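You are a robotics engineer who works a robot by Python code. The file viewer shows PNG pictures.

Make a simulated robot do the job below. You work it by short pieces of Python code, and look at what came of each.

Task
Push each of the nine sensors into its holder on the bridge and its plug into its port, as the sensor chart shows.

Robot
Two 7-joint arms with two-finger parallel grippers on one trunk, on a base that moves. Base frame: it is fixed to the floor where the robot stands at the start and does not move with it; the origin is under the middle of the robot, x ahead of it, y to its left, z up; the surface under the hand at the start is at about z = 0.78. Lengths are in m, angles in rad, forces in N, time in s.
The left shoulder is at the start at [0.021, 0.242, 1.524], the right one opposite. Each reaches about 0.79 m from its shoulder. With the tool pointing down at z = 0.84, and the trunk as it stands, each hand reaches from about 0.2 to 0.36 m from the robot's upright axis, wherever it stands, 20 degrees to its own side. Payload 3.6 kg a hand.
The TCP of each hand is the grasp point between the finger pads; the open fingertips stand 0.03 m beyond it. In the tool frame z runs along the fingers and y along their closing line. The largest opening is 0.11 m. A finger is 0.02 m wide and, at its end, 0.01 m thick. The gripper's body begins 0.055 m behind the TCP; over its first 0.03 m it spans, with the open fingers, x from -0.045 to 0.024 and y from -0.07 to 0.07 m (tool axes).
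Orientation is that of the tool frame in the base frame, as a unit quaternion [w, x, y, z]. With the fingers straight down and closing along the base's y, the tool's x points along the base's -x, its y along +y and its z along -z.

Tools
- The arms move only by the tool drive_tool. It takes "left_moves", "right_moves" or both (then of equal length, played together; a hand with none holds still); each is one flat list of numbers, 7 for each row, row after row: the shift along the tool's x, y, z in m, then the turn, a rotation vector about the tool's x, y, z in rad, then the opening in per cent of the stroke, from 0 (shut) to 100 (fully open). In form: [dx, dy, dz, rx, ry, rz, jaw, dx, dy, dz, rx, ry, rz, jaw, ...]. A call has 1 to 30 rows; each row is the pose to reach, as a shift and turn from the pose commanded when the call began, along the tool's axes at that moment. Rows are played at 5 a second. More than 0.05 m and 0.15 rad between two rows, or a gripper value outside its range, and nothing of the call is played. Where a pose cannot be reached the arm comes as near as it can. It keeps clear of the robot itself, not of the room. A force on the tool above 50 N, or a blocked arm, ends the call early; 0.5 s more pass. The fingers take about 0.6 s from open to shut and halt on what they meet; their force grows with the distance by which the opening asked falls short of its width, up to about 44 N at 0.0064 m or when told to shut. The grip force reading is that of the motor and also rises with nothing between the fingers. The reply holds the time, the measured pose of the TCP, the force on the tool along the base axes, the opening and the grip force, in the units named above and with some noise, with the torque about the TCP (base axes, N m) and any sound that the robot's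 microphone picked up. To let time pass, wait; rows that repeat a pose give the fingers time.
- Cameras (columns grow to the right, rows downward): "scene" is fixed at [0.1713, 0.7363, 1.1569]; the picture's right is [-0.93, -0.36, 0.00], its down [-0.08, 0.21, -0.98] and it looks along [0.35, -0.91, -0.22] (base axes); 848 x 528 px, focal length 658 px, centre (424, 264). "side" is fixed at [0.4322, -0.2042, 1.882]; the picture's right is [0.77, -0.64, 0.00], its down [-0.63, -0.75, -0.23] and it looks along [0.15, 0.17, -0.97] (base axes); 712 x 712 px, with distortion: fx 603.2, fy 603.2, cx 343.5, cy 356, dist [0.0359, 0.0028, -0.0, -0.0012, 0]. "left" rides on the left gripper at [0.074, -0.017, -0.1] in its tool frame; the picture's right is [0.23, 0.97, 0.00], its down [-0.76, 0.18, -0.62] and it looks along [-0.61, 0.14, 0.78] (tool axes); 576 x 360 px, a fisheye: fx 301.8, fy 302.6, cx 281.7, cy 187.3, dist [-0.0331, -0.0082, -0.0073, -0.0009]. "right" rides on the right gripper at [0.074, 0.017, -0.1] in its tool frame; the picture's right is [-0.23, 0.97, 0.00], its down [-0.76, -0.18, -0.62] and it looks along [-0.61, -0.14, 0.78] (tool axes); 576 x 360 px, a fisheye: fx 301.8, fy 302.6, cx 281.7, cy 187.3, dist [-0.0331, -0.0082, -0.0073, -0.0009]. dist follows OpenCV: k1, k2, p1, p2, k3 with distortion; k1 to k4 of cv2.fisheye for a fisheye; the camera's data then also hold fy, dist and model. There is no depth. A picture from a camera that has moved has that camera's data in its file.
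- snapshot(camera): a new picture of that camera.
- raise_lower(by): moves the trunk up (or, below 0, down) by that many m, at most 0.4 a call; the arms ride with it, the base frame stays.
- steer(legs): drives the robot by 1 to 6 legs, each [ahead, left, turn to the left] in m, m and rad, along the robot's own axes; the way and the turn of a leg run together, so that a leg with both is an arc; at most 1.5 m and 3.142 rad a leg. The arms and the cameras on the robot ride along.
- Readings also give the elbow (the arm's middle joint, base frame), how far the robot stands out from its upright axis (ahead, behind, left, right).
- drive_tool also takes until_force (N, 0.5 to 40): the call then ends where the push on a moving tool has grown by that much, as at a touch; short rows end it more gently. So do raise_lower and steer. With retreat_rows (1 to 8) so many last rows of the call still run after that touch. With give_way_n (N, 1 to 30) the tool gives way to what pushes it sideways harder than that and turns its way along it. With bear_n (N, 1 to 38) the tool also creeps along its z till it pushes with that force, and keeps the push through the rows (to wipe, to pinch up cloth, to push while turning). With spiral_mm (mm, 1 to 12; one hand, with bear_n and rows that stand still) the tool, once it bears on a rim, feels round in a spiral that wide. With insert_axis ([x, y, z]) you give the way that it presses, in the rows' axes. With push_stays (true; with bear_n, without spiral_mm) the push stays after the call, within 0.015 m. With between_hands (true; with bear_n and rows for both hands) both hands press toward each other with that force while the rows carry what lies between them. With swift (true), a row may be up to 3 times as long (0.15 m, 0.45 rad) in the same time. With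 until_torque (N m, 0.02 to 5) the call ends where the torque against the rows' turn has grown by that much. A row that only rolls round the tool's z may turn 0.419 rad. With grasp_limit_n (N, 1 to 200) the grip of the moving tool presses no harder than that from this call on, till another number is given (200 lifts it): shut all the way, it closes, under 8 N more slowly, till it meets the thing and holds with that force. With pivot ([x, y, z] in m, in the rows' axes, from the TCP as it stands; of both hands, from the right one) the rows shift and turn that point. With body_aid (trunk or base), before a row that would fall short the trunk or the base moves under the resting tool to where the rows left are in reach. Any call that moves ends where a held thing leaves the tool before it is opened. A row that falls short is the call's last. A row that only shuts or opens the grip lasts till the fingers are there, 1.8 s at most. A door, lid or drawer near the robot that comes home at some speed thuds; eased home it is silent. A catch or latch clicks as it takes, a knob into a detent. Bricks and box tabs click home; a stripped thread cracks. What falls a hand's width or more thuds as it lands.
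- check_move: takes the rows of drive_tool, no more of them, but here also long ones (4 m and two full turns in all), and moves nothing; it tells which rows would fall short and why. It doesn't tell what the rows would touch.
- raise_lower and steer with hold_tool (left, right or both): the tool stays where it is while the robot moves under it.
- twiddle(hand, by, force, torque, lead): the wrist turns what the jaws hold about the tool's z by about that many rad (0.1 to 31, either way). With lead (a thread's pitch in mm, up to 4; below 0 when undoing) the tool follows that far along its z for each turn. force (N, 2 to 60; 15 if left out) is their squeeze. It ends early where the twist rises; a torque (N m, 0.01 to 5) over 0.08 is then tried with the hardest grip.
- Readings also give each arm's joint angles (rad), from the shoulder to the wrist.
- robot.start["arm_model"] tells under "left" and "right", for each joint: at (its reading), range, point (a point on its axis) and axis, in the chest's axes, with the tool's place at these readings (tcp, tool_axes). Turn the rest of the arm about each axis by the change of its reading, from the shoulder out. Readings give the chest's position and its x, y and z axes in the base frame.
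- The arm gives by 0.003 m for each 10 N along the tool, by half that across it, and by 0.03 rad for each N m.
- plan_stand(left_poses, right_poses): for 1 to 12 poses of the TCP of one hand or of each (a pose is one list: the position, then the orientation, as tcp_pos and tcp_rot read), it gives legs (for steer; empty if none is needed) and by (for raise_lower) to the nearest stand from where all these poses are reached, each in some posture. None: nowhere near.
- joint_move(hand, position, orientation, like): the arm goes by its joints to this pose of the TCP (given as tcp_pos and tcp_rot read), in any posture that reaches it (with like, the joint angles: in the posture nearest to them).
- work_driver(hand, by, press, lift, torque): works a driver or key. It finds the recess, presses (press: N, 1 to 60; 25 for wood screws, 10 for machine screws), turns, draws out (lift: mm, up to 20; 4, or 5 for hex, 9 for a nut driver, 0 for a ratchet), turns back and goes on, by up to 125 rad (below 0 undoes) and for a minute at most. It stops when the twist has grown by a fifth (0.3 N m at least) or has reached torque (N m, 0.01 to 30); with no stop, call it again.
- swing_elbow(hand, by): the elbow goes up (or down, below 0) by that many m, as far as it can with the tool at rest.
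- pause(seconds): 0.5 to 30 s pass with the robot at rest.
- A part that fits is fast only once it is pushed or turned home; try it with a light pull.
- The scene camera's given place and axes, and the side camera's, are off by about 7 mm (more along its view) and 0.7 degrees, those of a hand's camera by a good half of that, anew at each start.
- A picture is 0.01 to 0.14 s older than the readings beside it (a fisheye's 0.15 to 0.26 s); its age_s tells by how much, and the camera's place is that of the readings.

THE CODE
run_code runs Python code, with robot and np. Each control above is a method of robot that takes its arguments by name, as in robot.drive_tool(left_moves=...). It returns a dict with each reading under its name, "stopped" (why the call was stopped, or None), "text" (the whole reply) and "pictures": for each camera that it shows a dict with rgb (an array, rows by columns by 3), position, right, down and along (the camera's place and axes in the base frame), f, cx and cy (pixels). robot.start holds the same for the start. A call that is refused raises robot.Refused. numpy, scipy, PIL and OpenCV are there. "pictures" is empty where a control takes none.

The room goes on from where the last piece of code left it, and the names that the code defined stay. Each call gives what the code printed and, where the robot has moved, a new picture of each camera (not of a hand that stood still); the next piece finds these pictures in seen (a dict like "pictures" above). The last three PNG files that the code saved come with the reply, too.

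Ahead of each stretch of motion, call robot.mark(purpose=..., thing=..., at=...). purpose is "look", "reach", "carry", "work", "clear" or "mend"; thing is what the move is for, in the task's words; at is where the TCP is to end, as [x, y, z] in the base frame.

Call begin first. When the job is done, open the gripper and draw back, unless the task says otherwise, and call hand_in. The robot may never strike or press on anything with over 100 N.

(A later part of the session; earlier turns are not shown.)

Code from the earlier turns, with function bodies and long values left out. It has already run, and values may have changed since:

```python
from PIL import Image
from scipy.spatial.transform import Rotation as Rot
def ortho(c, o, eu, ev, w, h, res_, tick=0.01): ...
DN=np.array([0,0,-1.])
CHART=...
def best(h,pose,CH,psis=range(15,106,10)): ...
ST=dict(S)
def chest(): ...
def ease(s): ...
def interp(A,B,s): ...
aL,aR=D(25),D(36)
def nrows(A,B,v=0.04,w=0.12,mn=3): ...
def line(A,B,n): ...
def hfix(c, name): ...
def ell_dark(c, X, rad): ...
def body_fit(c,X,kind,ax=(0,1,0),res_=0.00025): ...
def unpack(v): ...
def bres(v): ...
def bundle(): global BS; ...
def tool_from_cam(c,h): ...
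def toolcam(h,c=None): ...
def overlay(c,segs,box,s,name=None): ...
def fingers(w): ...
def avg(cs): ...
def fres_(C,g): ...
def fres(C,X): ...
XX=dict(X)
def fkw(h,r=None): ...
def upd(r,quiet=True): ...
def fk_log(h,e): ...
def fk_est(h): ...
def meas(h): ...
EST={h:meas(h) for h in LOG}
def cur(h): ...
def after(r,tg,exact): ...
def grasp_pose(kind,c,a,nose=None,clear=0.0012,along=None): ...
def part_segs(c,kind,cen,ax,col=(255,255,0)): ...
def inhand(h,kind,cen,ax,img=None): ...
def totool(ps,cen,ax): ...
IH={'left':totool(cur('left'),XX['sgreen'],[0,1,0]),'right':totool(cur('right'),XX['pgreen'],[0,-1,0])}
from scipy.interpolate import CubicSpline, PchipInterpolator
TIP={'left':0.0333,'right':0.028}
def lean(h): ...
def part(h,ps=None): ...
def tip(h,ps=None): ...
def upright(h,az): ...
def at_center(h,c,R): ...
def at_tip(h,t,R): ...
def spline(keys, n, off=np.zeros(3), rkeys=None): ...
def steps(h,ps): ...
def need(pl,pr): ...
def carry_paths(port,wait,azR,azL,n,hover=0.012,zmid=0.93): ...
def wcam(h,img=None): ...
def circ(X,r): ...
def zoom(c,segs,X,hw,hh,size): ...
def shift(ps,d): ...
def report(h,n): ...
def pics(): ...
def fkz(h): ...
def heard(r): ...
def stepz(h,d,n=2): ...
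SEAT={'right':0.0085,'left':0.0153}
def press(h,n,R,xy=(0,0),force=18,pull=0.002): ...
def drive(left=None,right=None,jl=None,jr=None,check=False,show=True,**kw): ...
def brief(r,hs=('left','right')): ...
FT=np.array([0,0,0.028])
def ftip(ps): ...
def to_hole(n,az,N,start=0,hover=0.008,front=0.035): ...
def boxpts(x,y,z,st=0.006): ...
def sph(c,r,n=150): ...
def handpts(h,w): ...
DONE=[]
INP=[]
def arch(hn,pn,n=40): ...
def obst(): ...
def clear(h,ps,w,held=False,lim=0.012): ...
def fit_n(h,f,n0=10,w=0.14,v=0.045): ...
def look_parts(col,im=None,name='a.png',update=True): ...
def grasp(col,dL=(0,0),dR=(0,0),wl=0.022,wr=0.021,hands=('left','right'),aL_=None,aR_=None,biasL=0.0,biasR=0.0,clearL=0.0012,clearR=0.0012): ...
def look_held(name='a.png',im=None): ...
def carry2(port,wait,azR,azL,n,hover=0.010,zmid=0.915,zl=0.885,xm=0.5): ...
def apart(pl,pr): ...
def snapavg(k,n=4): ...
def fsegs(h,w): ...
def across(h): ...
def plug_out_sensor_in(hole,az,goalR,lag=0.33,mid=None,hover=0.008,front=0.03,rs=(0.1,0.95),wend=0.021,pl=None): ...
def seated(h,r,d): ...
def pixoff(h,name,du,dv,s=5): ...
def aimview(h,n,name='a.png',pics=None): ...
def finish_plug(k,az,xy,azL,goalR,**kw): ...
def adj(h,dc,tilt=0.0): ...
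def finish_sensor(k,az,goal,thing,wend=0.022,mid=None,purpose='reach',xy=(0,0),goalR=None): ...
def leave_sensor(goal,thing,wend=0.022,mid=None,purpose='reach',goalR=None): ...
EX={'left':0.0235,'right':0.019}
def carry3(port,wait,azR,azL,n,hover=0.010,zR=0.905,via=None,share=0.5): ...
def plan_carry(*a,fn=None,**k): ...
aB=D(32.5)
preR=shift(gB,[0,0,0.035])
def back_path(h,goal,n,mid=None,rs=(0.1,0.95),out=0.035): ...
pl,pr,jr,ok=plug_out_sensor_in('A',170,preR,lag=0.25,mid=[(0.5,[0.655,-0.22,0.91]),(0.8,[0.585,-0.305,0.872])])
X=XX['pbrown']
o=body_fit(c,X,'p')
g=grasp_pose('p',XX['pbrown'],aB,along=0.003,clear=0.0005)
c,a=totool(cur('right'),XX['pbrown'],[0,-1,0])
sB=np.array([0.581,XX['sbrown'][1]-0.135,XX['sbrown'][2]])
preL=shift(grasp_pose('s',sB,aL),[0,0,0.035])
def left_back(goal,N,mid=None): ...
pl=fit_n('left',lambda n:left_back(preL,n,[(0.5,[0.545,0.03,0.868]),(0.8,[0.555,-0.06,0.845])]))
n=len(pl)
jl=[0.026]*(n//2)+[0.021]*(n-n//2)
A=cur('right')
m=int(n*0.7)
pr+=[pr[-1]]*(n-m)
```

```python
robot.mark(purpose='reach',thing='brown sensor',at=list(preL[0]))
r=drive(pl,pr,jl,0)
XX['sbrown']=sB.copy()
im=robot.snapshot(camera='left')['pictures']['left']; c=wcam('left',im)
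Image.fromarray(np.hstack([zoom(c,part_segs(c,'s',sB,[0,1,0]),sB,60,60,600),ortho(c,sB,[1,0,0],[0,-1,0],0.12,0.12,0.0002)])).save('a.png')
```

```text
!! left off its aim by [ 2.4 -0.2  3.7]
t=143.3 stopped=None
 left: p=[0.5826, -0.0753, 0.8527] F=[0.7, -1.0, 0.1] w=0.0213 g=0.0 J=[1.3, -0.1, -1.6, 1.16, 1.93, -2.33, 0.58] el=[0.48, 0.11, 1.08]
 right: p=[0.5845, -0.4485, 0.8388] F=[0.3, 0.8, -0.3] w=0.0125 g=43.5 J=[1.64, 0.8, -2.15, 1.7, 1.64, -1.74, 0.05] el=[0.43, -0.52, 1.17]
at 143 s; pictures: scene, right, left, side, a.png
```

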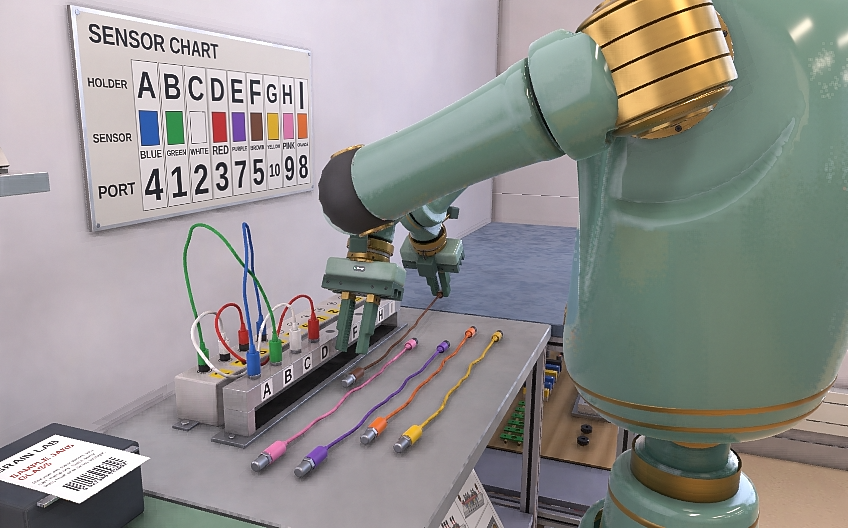

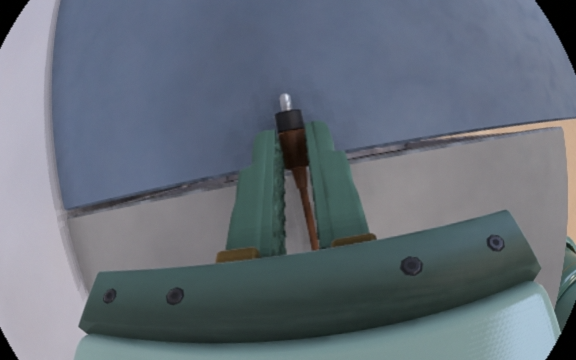

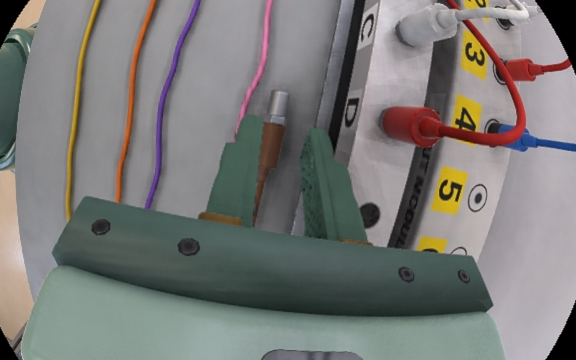

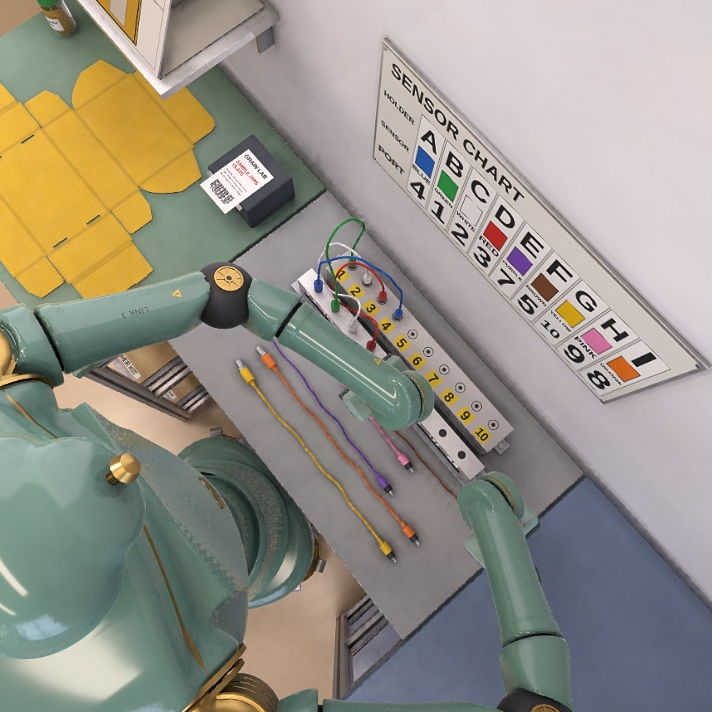

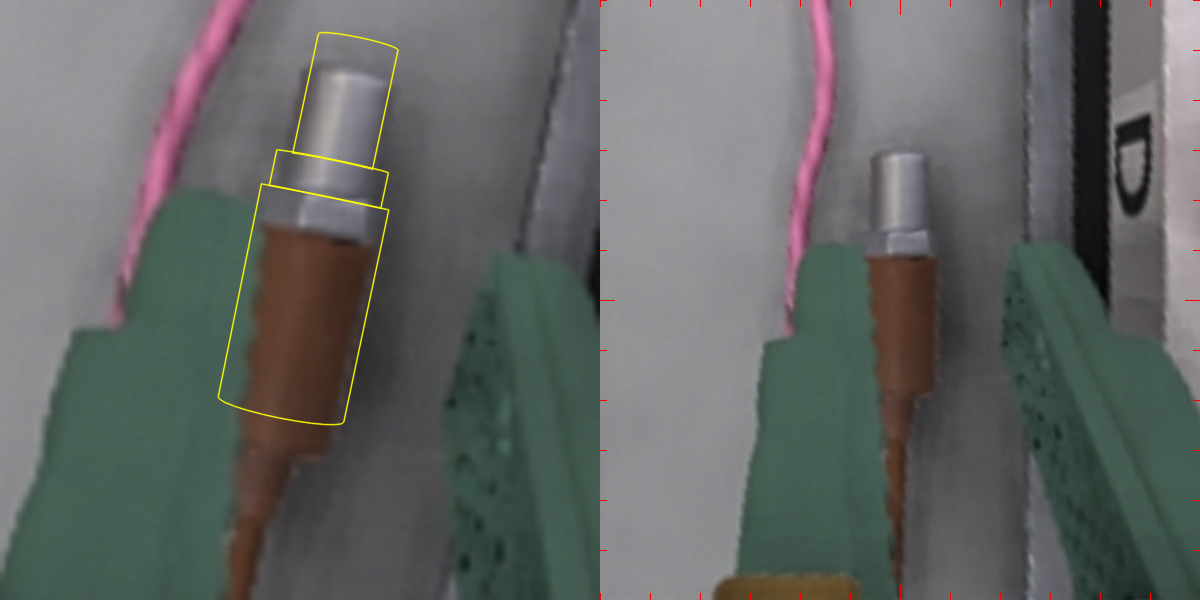

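```python
def carry3(port,wait,azR,azL,n,hover=0.010,zR=0.905,via=None,share=0.5,bulge=(0,0,0),bulgeR=(0,0)):
    g={h:cur(h) for h in IH}; end={'left':upright('left',azL),'right':upright('right',azR)}
    e0={h:part(h)[0]-EX[h]*part(h)[1] for h in IH}
    eR=XX[port]+[0,0,hover+TIP['right']+EX['right']]; eL=np.array(wait,float)+[0,0,EX['left']]
    u=e0['left']-e0['right']; u[2]=0; u/=np.linalg.norm(u)
    dx=np.array([1.,0,0])
    k1R=e0['right']+u*0.012*(1-share)*2+dx*bulgeR[0]; k1L=e0['left']-u*0.012*share*2+dx*bulge[0]
    k2R=e0['right']+u*0.04*(1-share)*2+dx*((eR[0]-e0['right'][0])*0.1+bulgeR[1]); k2L=e0['left']-u*0.04*share*2+dx*((eL[0]-e0['left'][0])*0.2+bulge[1])
    k1R[2]=max(0.823,e0['right'][2]+0.02); k1L[2]=0.826; k2R[2]=max(0.867,k1R[2]+0.04); k2L[2]=0.872
    k3R=k2R+(eR-k2R)*[0.62,0.5,0] if via is None else np.array([via[0],via[1],0.]); k3R[2]=zR+EX['right']
    k4R=k3R+(eR-k3R)*[0.9,0.7,0]; k4R[2]=eR[2]+0.018
    k3L=k2L+(eL-k2L)*[0.7,0.6,0]+dx*bulge[2]; k3L[2]=eL[2]-0.005
    keys={'right':[(0,e0['right']),(0.17,k1R),(0.36,k2R),(0.66,k3R),(0.85,k4R),(1,eR)],'left':[(0,e0['left']),(0.17,k1L),(0.36,k2L),(0.66,k3L),(1,eL)]}
    th=PchipInterpolator([0,0.03,0.17,0.36,0.66,1],[0,0.01,0.29,0.68,0.99,1]); yw=PchipInterpolator([0,0.25,0.9,1],[0,0,0.97,1])
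    out={}
    for h in IH:
        R0=g[h][1]; a0=R0@IH[h][1]; w=np.cross(a0,DN); w=w/np.linalg.norm(w)*np.arccos(a0@DN)
        Rp=Rot.from_rotvec(w).as_matrix()@R0; y=Rot.from_matrix(end[h]@Rp.T).as_rotvec()
        f=PchipInterpolator([k[0] for k in keys[h]],np.array([k[1] for k in keys[h]])); off=IH[h][0]-EX[h]*IH[h][1]; ps=[]
        for v in np.linspace(0,1,n+1)[1:]:
            s=0.6*v+0.4*ease(v); R=(Rot.from_rotvec(y*yw(s))*Rot.from_rotvec(w*th(s))).as_matrix()@R0; ps.append((f(s)-R@off,R))
        out[h]=ps
    return out['left'],out['right']
r=grasp('brown',(0.0,-0.0048),hands=('left',),wl=0.021,clearL=0.0008)
look_held()
adj('right',0.0012); adj('left',0.0008)
pl,pr,ok=plan_carry(5,[0.560,-0.125,0.895],265,150,share=0.3,bulge=(-0.018,-0.035,-0.008),zR=0.91)
```

```text
t=145.0 stopped=None
 left: p=[0.5794, -0.0807, 0.8151] F=[-2.1, 1.4, 4.9] w=0.0147 g=44.4 J=[1.21, -0.15, -1.6, 1.03, 1.78, -2.23, 0.46] el=[0.46, 0.09, 1.06]
rows 28 cable need [0.349] 0.347
 pitch:chord 2:0.98 13:0.96 27:0.93 42:0.87 57:0.81 68:0.73 79:0.62 86:0.52 89:0.45 90:0.42 90:0.43 90:0.44 90:0.45 90:0.46
 clear left: all free
 clear right: part/box 10mm@25
 hands apart 0.07
every row is in reach
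at 145 s; pictures: scene, left, side, a.png
```

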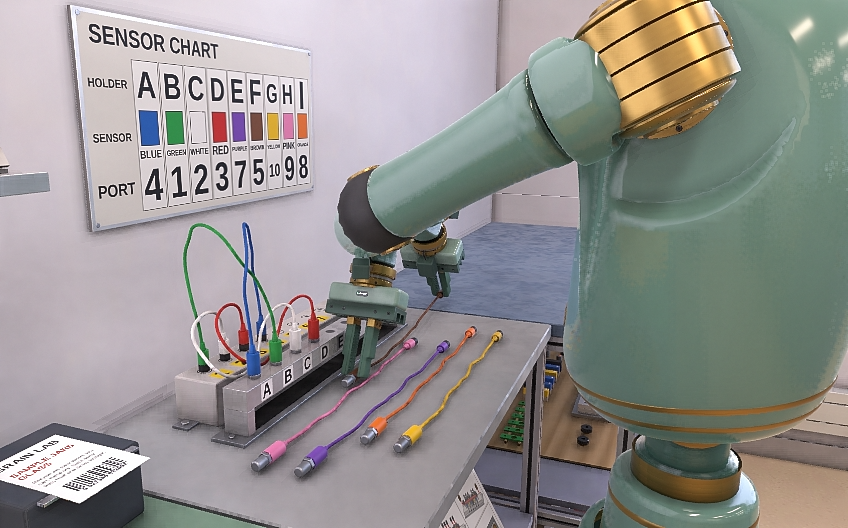

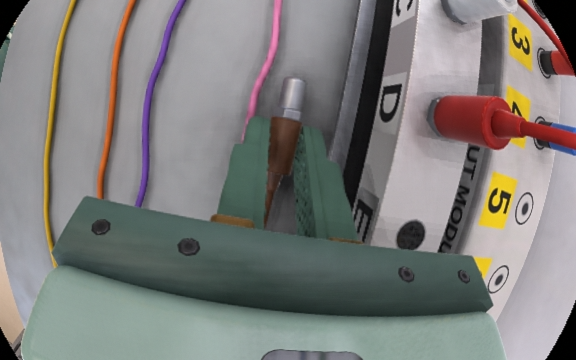

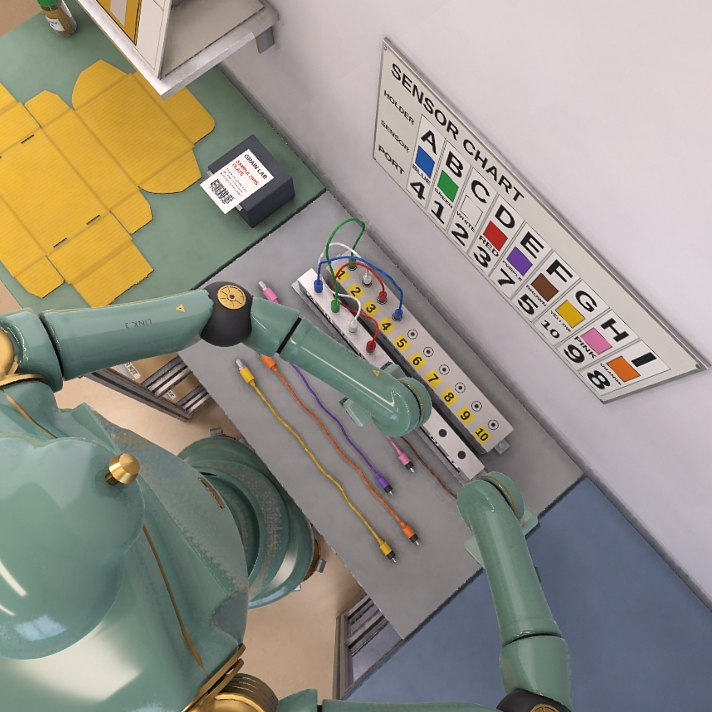

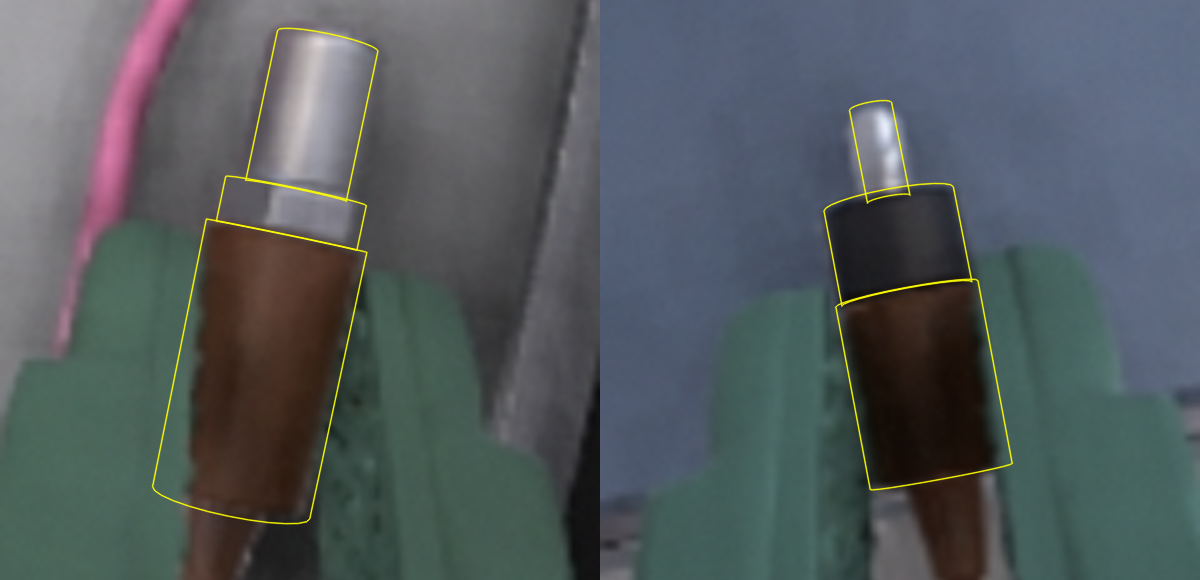

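```python
adj('left',0.0007)
robot.mark(purpose='carry',thing='brown plug to port 5',at=list(pr[-1][0]))
r=drive(pl,pr); aimview('right',5,pics=pics())
clear('right',[at_tip('right',XX[5]-[0,0,SEAT['right']],upright('right',265))],0.014,lim=0.03)
```

```text
t=151.4 stopped=None
 left: p=[0.5365, -0.114, 0.9025] F=[0.1, -0.2, -1.3] w=0.0146 g=44.2 J=[0.01, -0.01, -0.73, 2.1, 0.0, -1.04, 0.46] el=[0.18, 0.15, 0.89]
 right: p=[0.7046, -0.0933, 0.8912] F=[-0.5, 0.5, -0.6] w=0.0125 g=44.3 J=[1.22, 0.41, -1.39, 1.12, 2.41, -0.93, -1.06] el=[0.46, -0.41, 1.07]
tip - hole [-0.2  0.4 10.6] axis [ 2.e-04  1.e-04 -1.e+00]
 clear right: cam/box 4mm@0, fingers/box 7mm@0, cam/bridge 10mm@0
at 151 s; pictures: scene, right, left, side, a.png
```

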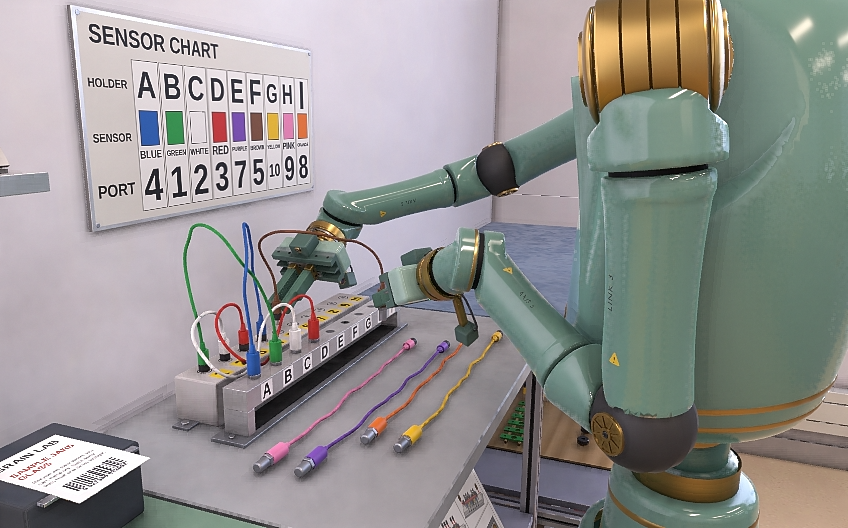

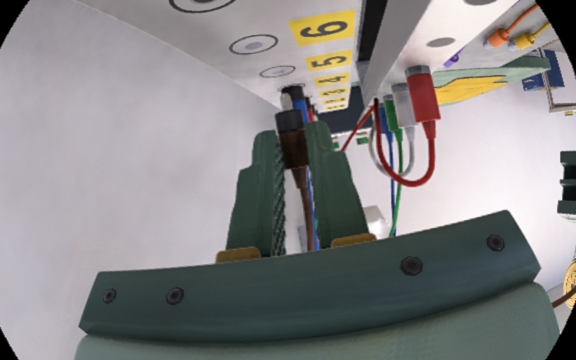

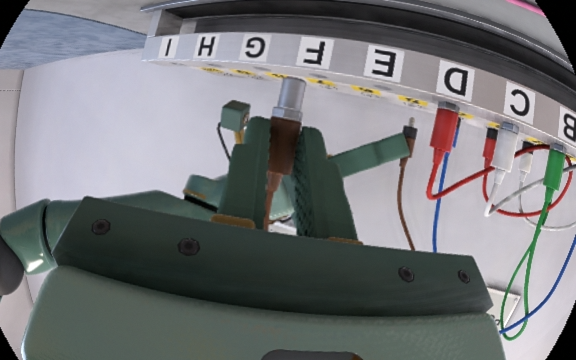

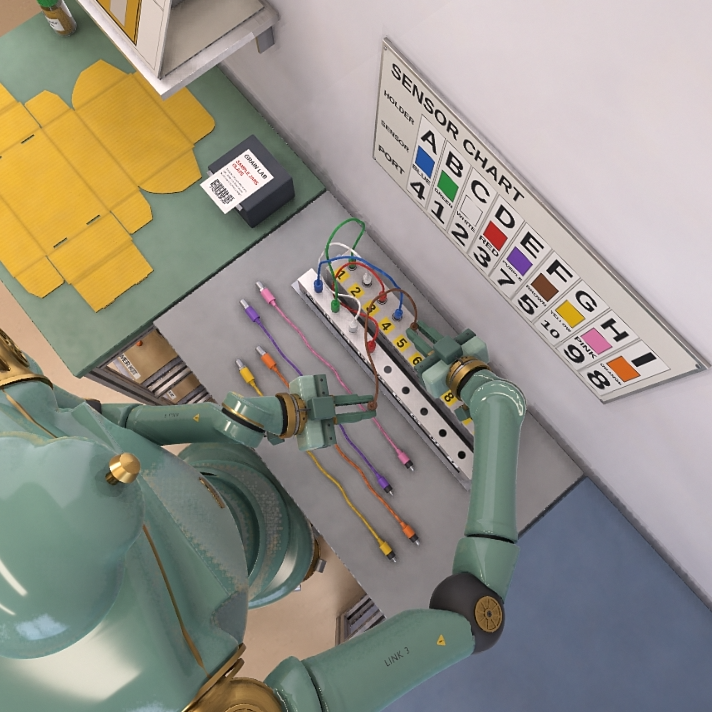

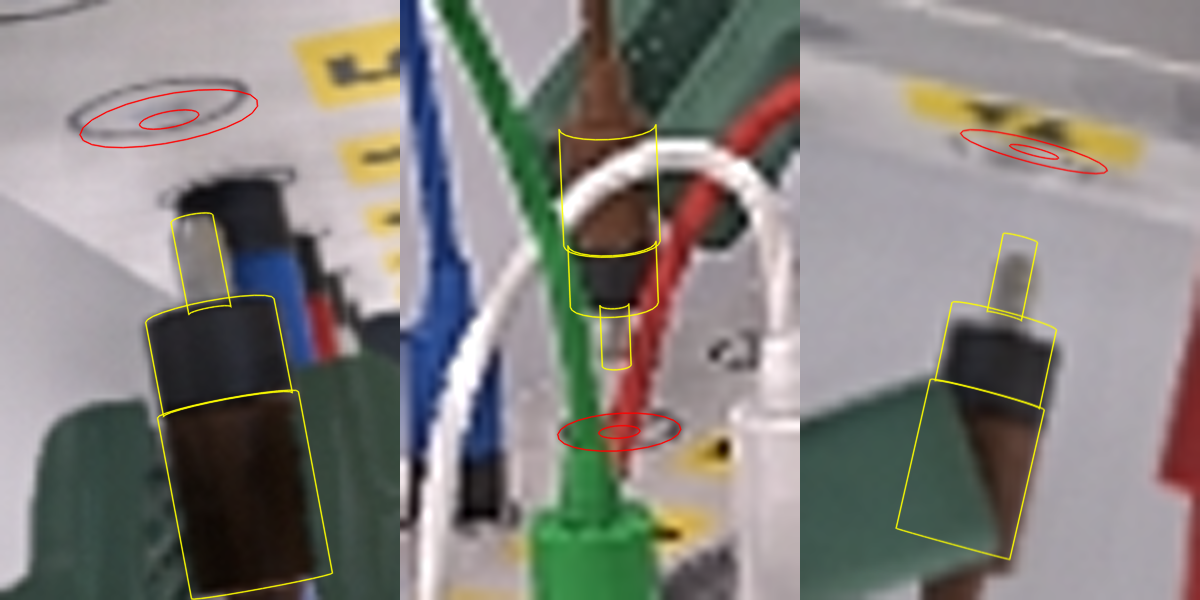

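```python
preR=shift(grasp_pose('p',XX['ppurple'],aR),[0,0,0.04]); waitR=shift(preR,[0,-0.11,0.02])
finish_plug(4,265,(0.0008,-0.0006),155,waitR,lag=0.4,mid=[(0.5,[0.665,-0.26,0.915]),(0.8,[0.55,-0.335,0.885])])
```

```text
press right 5: t=154.4 stop=None F=[0.3, -0.1, -3.2] T=[-0.08, 0.0, -0.01] w=0.0125 tip-hole=[ 0.2  0.5 -8.5] ['heard: snap']
rows 20 (np.float64(0.007257526820673995), np.float64(0.011732873803143246))
 clear left: part/bridge 8mm@19
 clear right: cam/box 10mm@0
 hands apart 0.044
every row is in reach
t=159.3 stopped=None
 left: p=[0.6062, -0.1264, 0.8921] F=[0.8, 0.3, -0.5] w=0.0146 g=43.9 J=[0.21, -0.07, -0.71, 1.85, -0.05, -1.01, 0.6] el=[0.24, 0.13, 0.89]
 right: p=[0.4989, -0.328, 0.875] F=[0.7, 0.4, -0.1] w=0.0212 g=0.2 J=[1.76, 0.53, -2.26, 2.05, 1.93, -1.95, 0.65] el=[0.47, -0.45, 1.2]
tip - hole [-0.5  0.1  7.8] axis [-0.0023  0.0017 -1.    ]
at 160 s; pictures: scene, right, left, side, b.png, a.png
```

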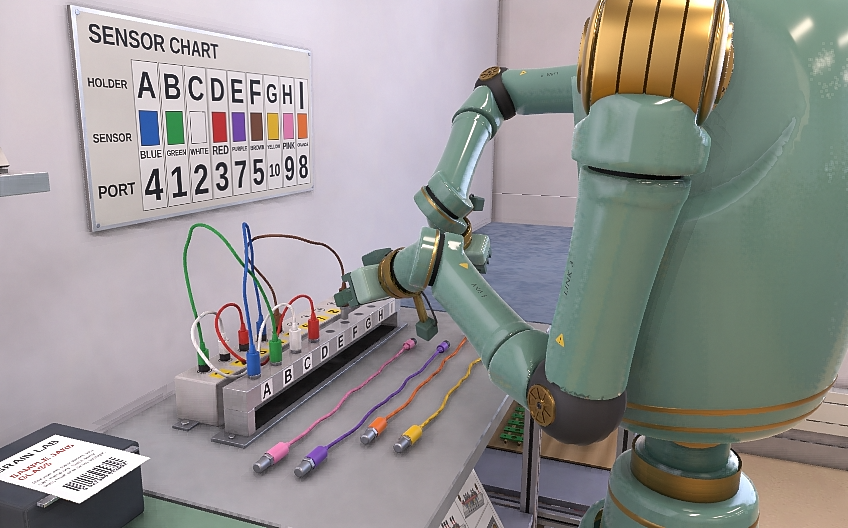

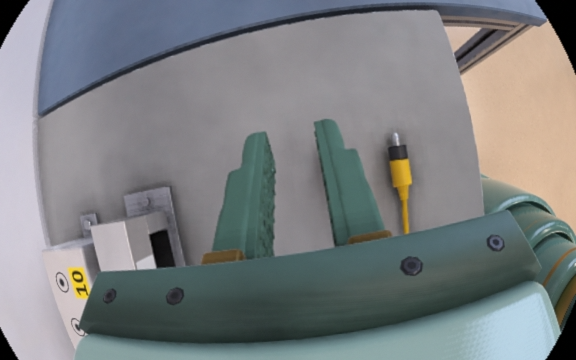

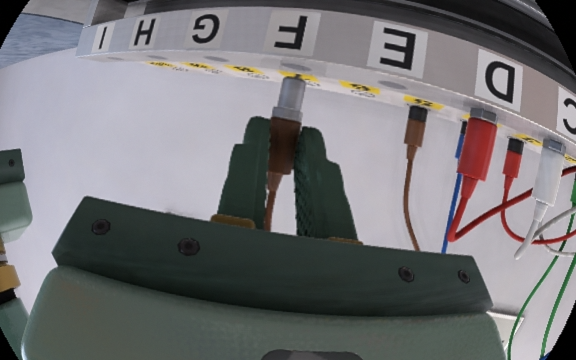

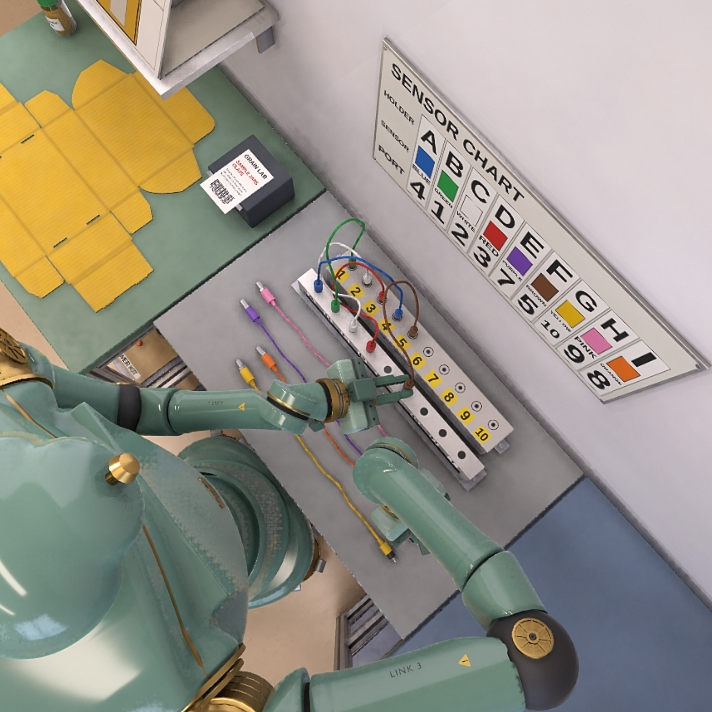

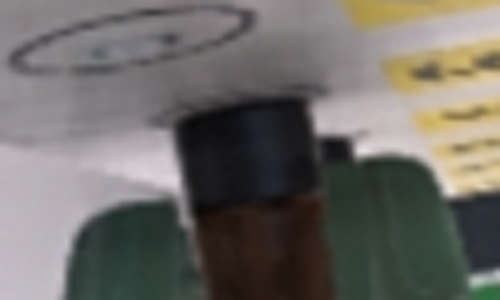

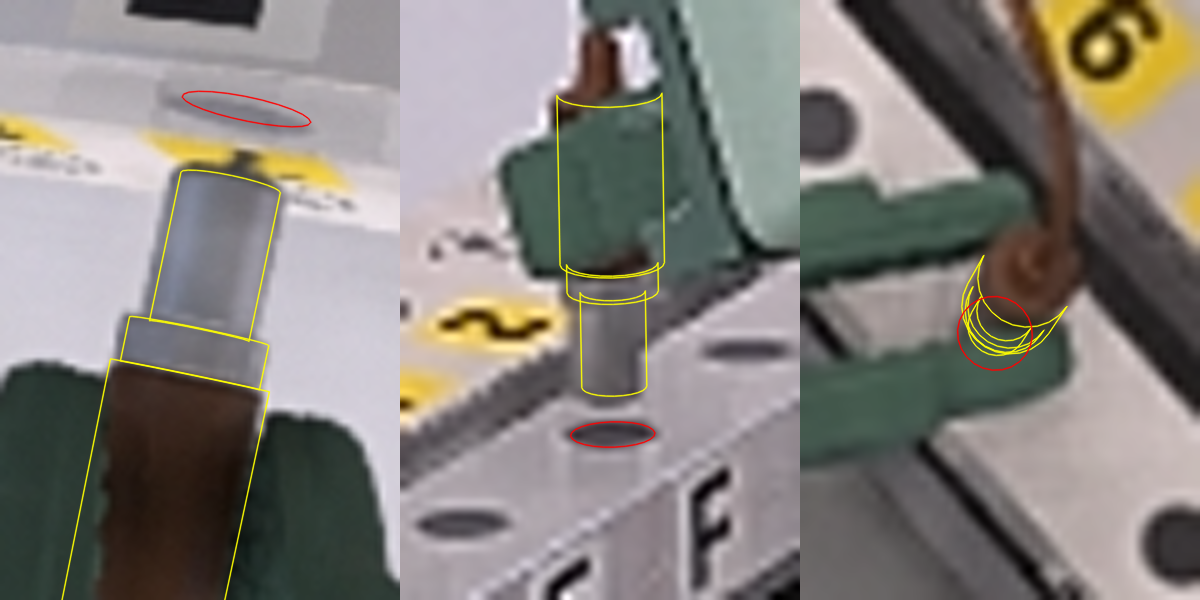

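```python
def finish_sensor(k,az,goal,thing,wend=0.022,mid=None,purpose='reach',xy=(0,0),goalR=None):
    col,hn,pn=CHART[k]
    robot.mark(purpose='work',thing=f'{col} sensor into holder {hn}',at=list(at_tip('left',XX[hn]-[0,0,SEAT['left']],upright('left',az))[0]))
    r,d=press('left',hn,upright('left',az),xy=xy,pull=0.0032)
    g=robot.snapshot(camera='left')['pictures']['left']; overlay(g,[],(240,85,340,145),5,'b.png')
    if not seated('left',r,d): aimview('left',hn,pics=pics()); return False
    DONE.append(CHART[k]); INP[:]=[]
    if goal is None: return True
    return leave_sensor(goal,thing,wend,mid,purpose,goalR)
def later(goal,frac=0.45):
    def f(n):
        k=int(n*frac); return [cur('right')]*k+line(cur('right'),goal,n-k)
    return f
preL=shift(grasp_pose('s',XX['spurple'],aL),[0,0,0.04])
if finish_sensor(4,155,preL,'purple sensor and its plug',xy=(-0.0003,0),mid=[(0.55,[0.535,0.0,0.875])],goalR=later(preR,0.55)): look_parts('purple')
```

```text
press left F: t=162.4 stop=None F=[1.1, -0.8, -4.3] T=[-0.02, 0.06, -0.01] w=0.0146 tip-hole=[ -1.7   0.5 -16. ] ['heard: snap']
 clear left: fingers/sens brown 3mm@0, fingers/bridge 9mm@0, fingers/arch brown 11mm@1
 clear right: all free
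(np.float64(0.01665420347798926), np.float64(0.00040512807284732625))
 hands apart 0.05
every row is in reach
t=168.9 stopped=None
 left: p=[0.514, 0.1504, 0.8545] F=[-0.3, -0.1, 1.3] w=0.0222 g=0.0 J=[1.32, 0.67, -1.71, 2.0, 1.85, -2.24, 0.62] el=[0.44, 0.34, 1.1]
 right: p=[0.4996, -0.2183, 0.8544] F=[-0.6, 0.0, -0.5] w=0.0212 g=0.0 J=[1.68, 0.17, -2.2, 1.82, 2.08, -1.93, 0.75] el=[0.51, -0.34, 1.18]
left seen - expected [ 0.3 -0.4  0. ] area 409
right seen - expected [ 1.7 -0.8  0. ] area 242
at 169 s; pictures: scene, right, left, side, b.png, a.png
```

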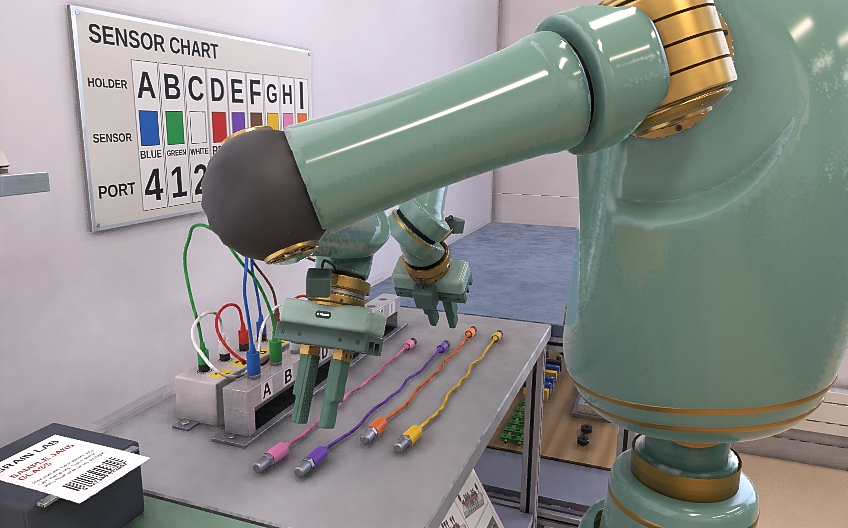

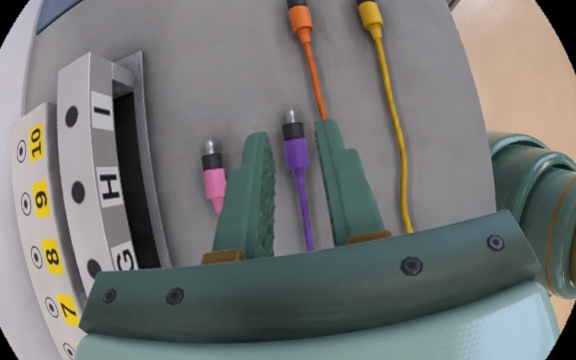

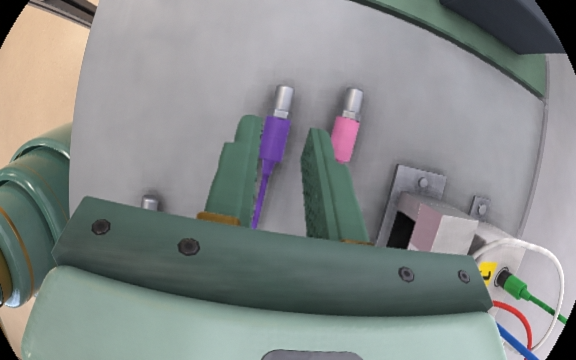

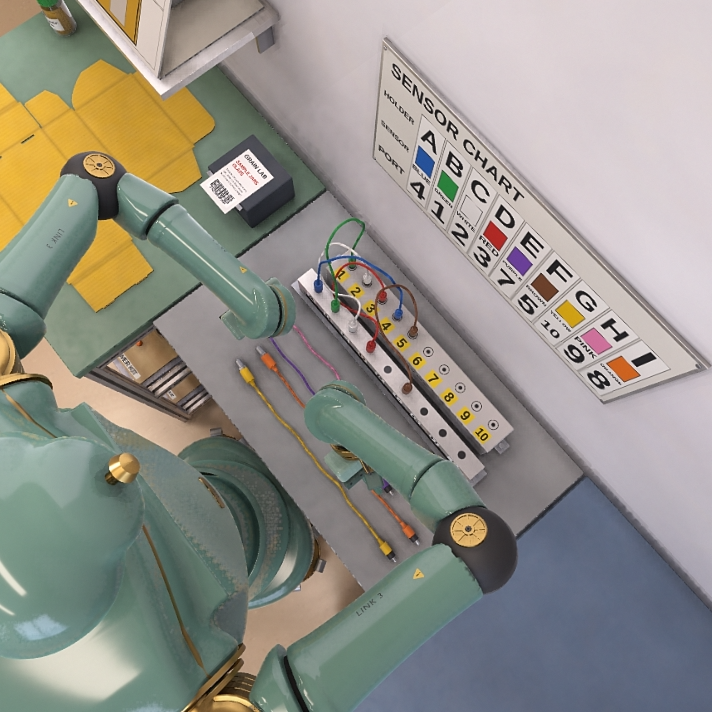

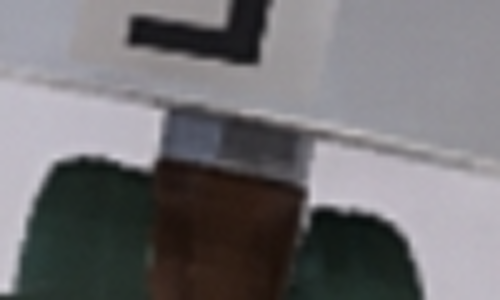

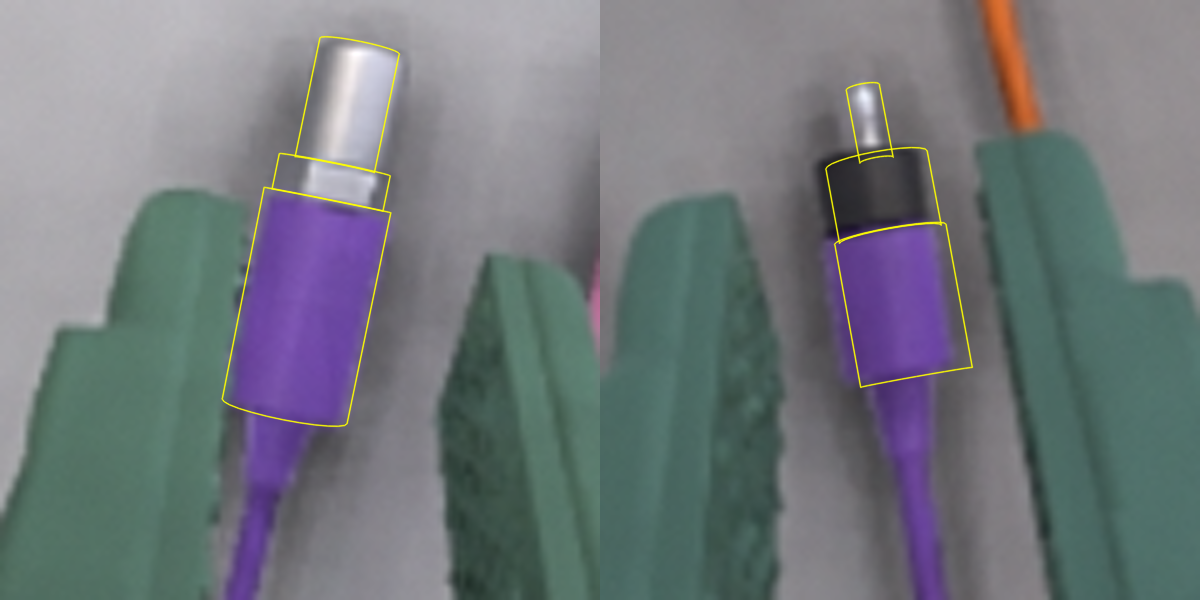

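```python
r=grasp('purple',(0.0003,-0.0004),(0.0014,-0.0008),wl=0.023,wr=0.0195,biasR=0.001,clearR=0.0006,clearL=0.001)
look_held('b.png')
adj('right',0.0012); adj('left',0.0008)
pl,pr,ok=plan_carry(7,[0.560,-0.075,0.895],265,160,share=0.75,via=(0.63,-0.225),zR=0.905)
if ok and 0.0135<ST['left_width']<0.0155 and 0.0115<ST['right_width']<0.0135:
    robot.mark(purpose='carry',thing='purple plug to port 7',at=list(pr[-1][0]))
    r=drive(pl,pr); aimview('right',7,pics=pics())
```

```text
t=170.9 stopped=None
 left: p=[0.5146, 0.1508, 0.8153] F=[-0.2, -0.6, 1.5] w=0.0141 g=43.8 J=[1.22, 0.64, -1.7, 1.91, 1.71, -2.16, 0.55] el=[0.43, 0.33, 1.07]
 right: p=[0.5024, -0.2191, 0.8129] F=[0.4, 0.0, 0.3] w=0.0122 g=44.4 J=[1.56, 0.16, -2.2, 1.72, 1.98, -1.92, 0.72] el=[0.5, -0.34, 1.14]
rows 28 cable need [0.35] 0.348
 pitch:chord 2:0.99 13:0.96 27:0.93 42:0.87 57:0.80 68:0.74 79:0.69 86:0.67 89:0.64 90:0.59 90:0.55 90:0.52 90:0.49 90:0.48
 clear left: all free
 clear right: part/box 10mm@25, part/table 11mm@0
 hands apart 0.066
every row is in reach
t=176.9 stopped=None
 left: p=[0.537, -0.0658, 0.9048] F=[-0.6, -0.1, -0.7] w=0.0141 g=43.2 J=[-0.04, 0.06, -0.72, 2.17, -0.17, -1.08, 0.67] el=[0.16, 0.17, 0.89]
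 right: p=[0.7033, -0.1766, 0.8911] F=[-0.6, -0.2, 0.5] w=0.012 g=43.9 J=[1.21, 0.58, -1.37, 1.17, 2.44, -1.05, -1.06] el=[0.44, -0.46, 1.08]
tip - hole [-0.5  0.3 10. ] axis [ 9.0e-04 -1.9e-03 -1.0e+00]
at 177 s; pictures: scene, right, left, side, b.png, a.png
```

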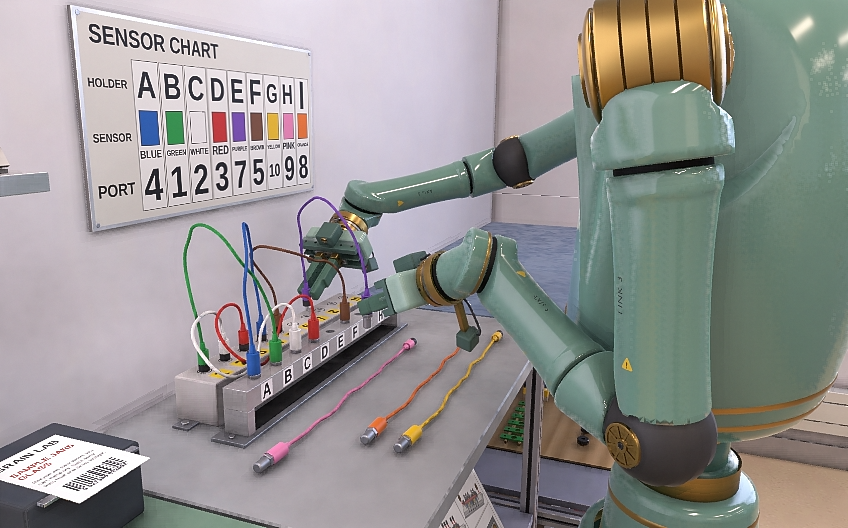

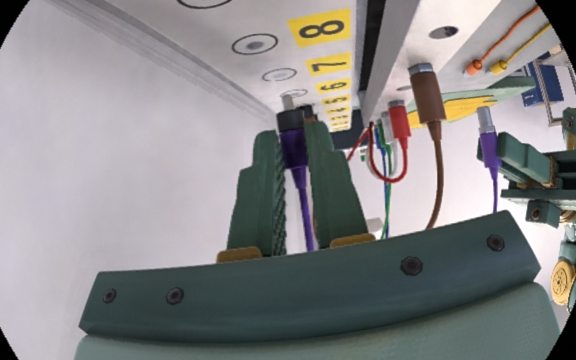

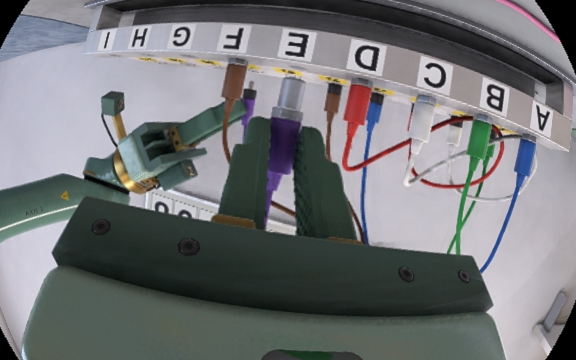

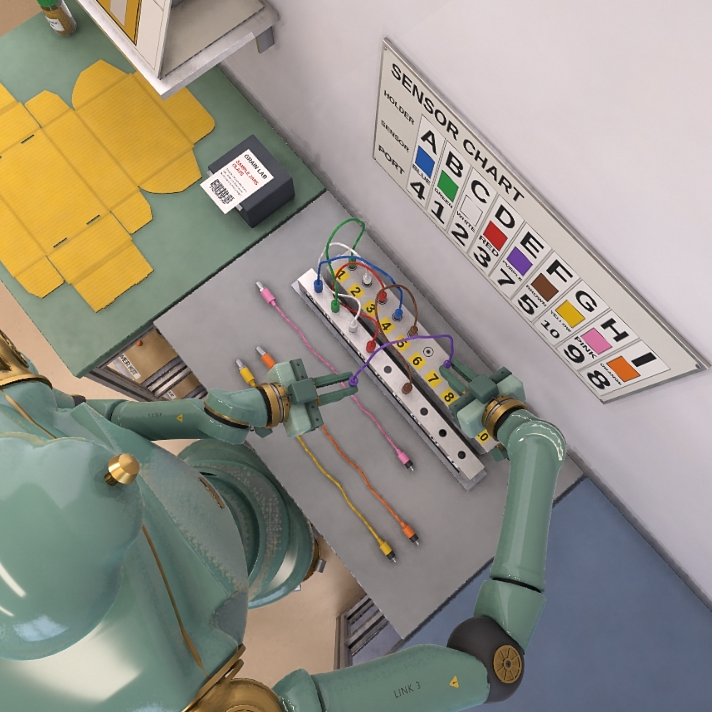

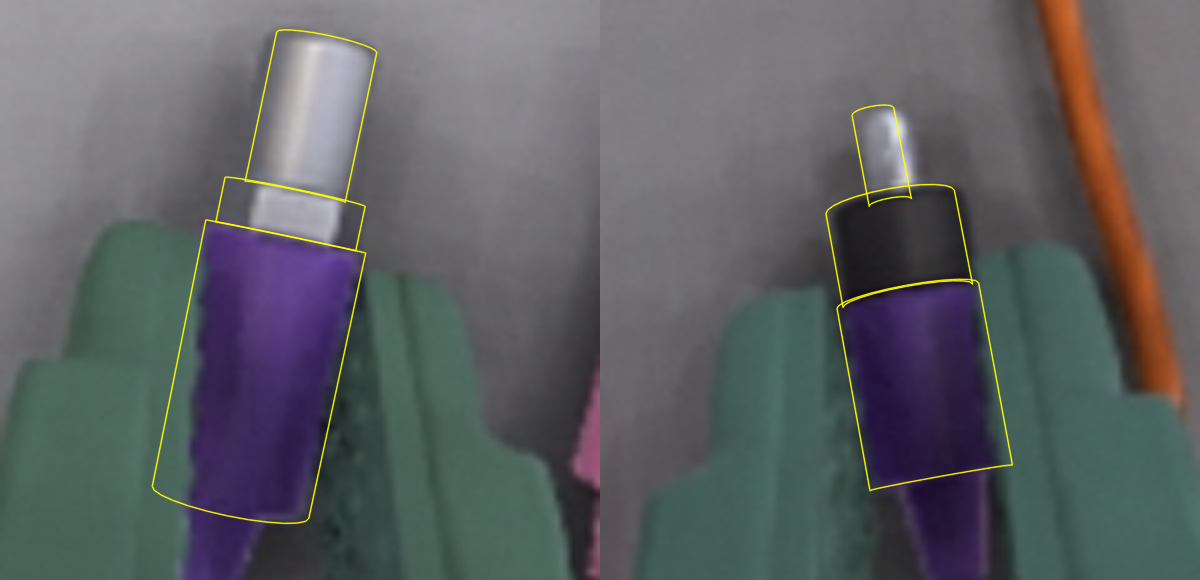

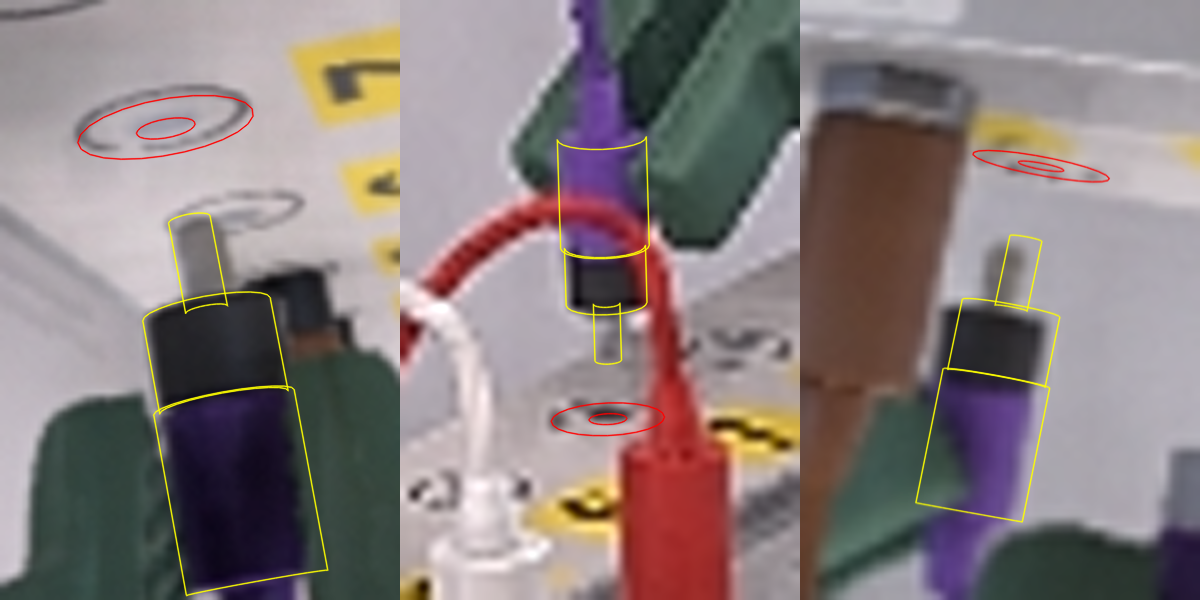

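```python
preR=shift(grasp_pose('p',XX['porange'],aR),[0,0,0.04])
finish_plug(5,265,(0.0002,0.0002),165,preR,lag=0.4,mid=[(0.5,[0.66,-0.30,0.915]),(0.8,[0.53,-0.325,0.875])])
```

```text
press right 7: t=179.9 stop=None F=[0.5, -0.1, -2.3] T=[-0.11, -0.08, 0.0] w=0.012 tip-hole=[ 0.7  0.  -6.9] ['heard: snap']
rows 19 (np.float64(0.00743956932339782), np.float64(0.011503503563687787))
 clear left: part/bridge 8mm@18
 clear right: all free
 hands apart 0.041
every row is in reach
t=184.4 stopped=None
 left: p=[0.6054, -0.0827, 0.892] F=[0.4, 0.3, 0.7] w=0.0141 g=44.1 J=[0.13, -0.06, -0.67, 1.92, -0.22, -1.06, 0.74] el=[0.22, 0.13, 0.89]
 right: p=[0.4791, -0.3099, 0.8508] F=[-0.4, 0.5, -0.3] w=0.0211 g=0.0 J=[1.71, 0.44, -2.29, 2.05, 1.9, -1.91, 0.74] el=[0.49, -0.43, 1.18]
tip - hole [-0.5  0.1  8. ] axis [ 9.0e-04  1.1e-03 -1.0e+00]
at 184 s; pictures: scene, right, left, side, b.png, a.png
```

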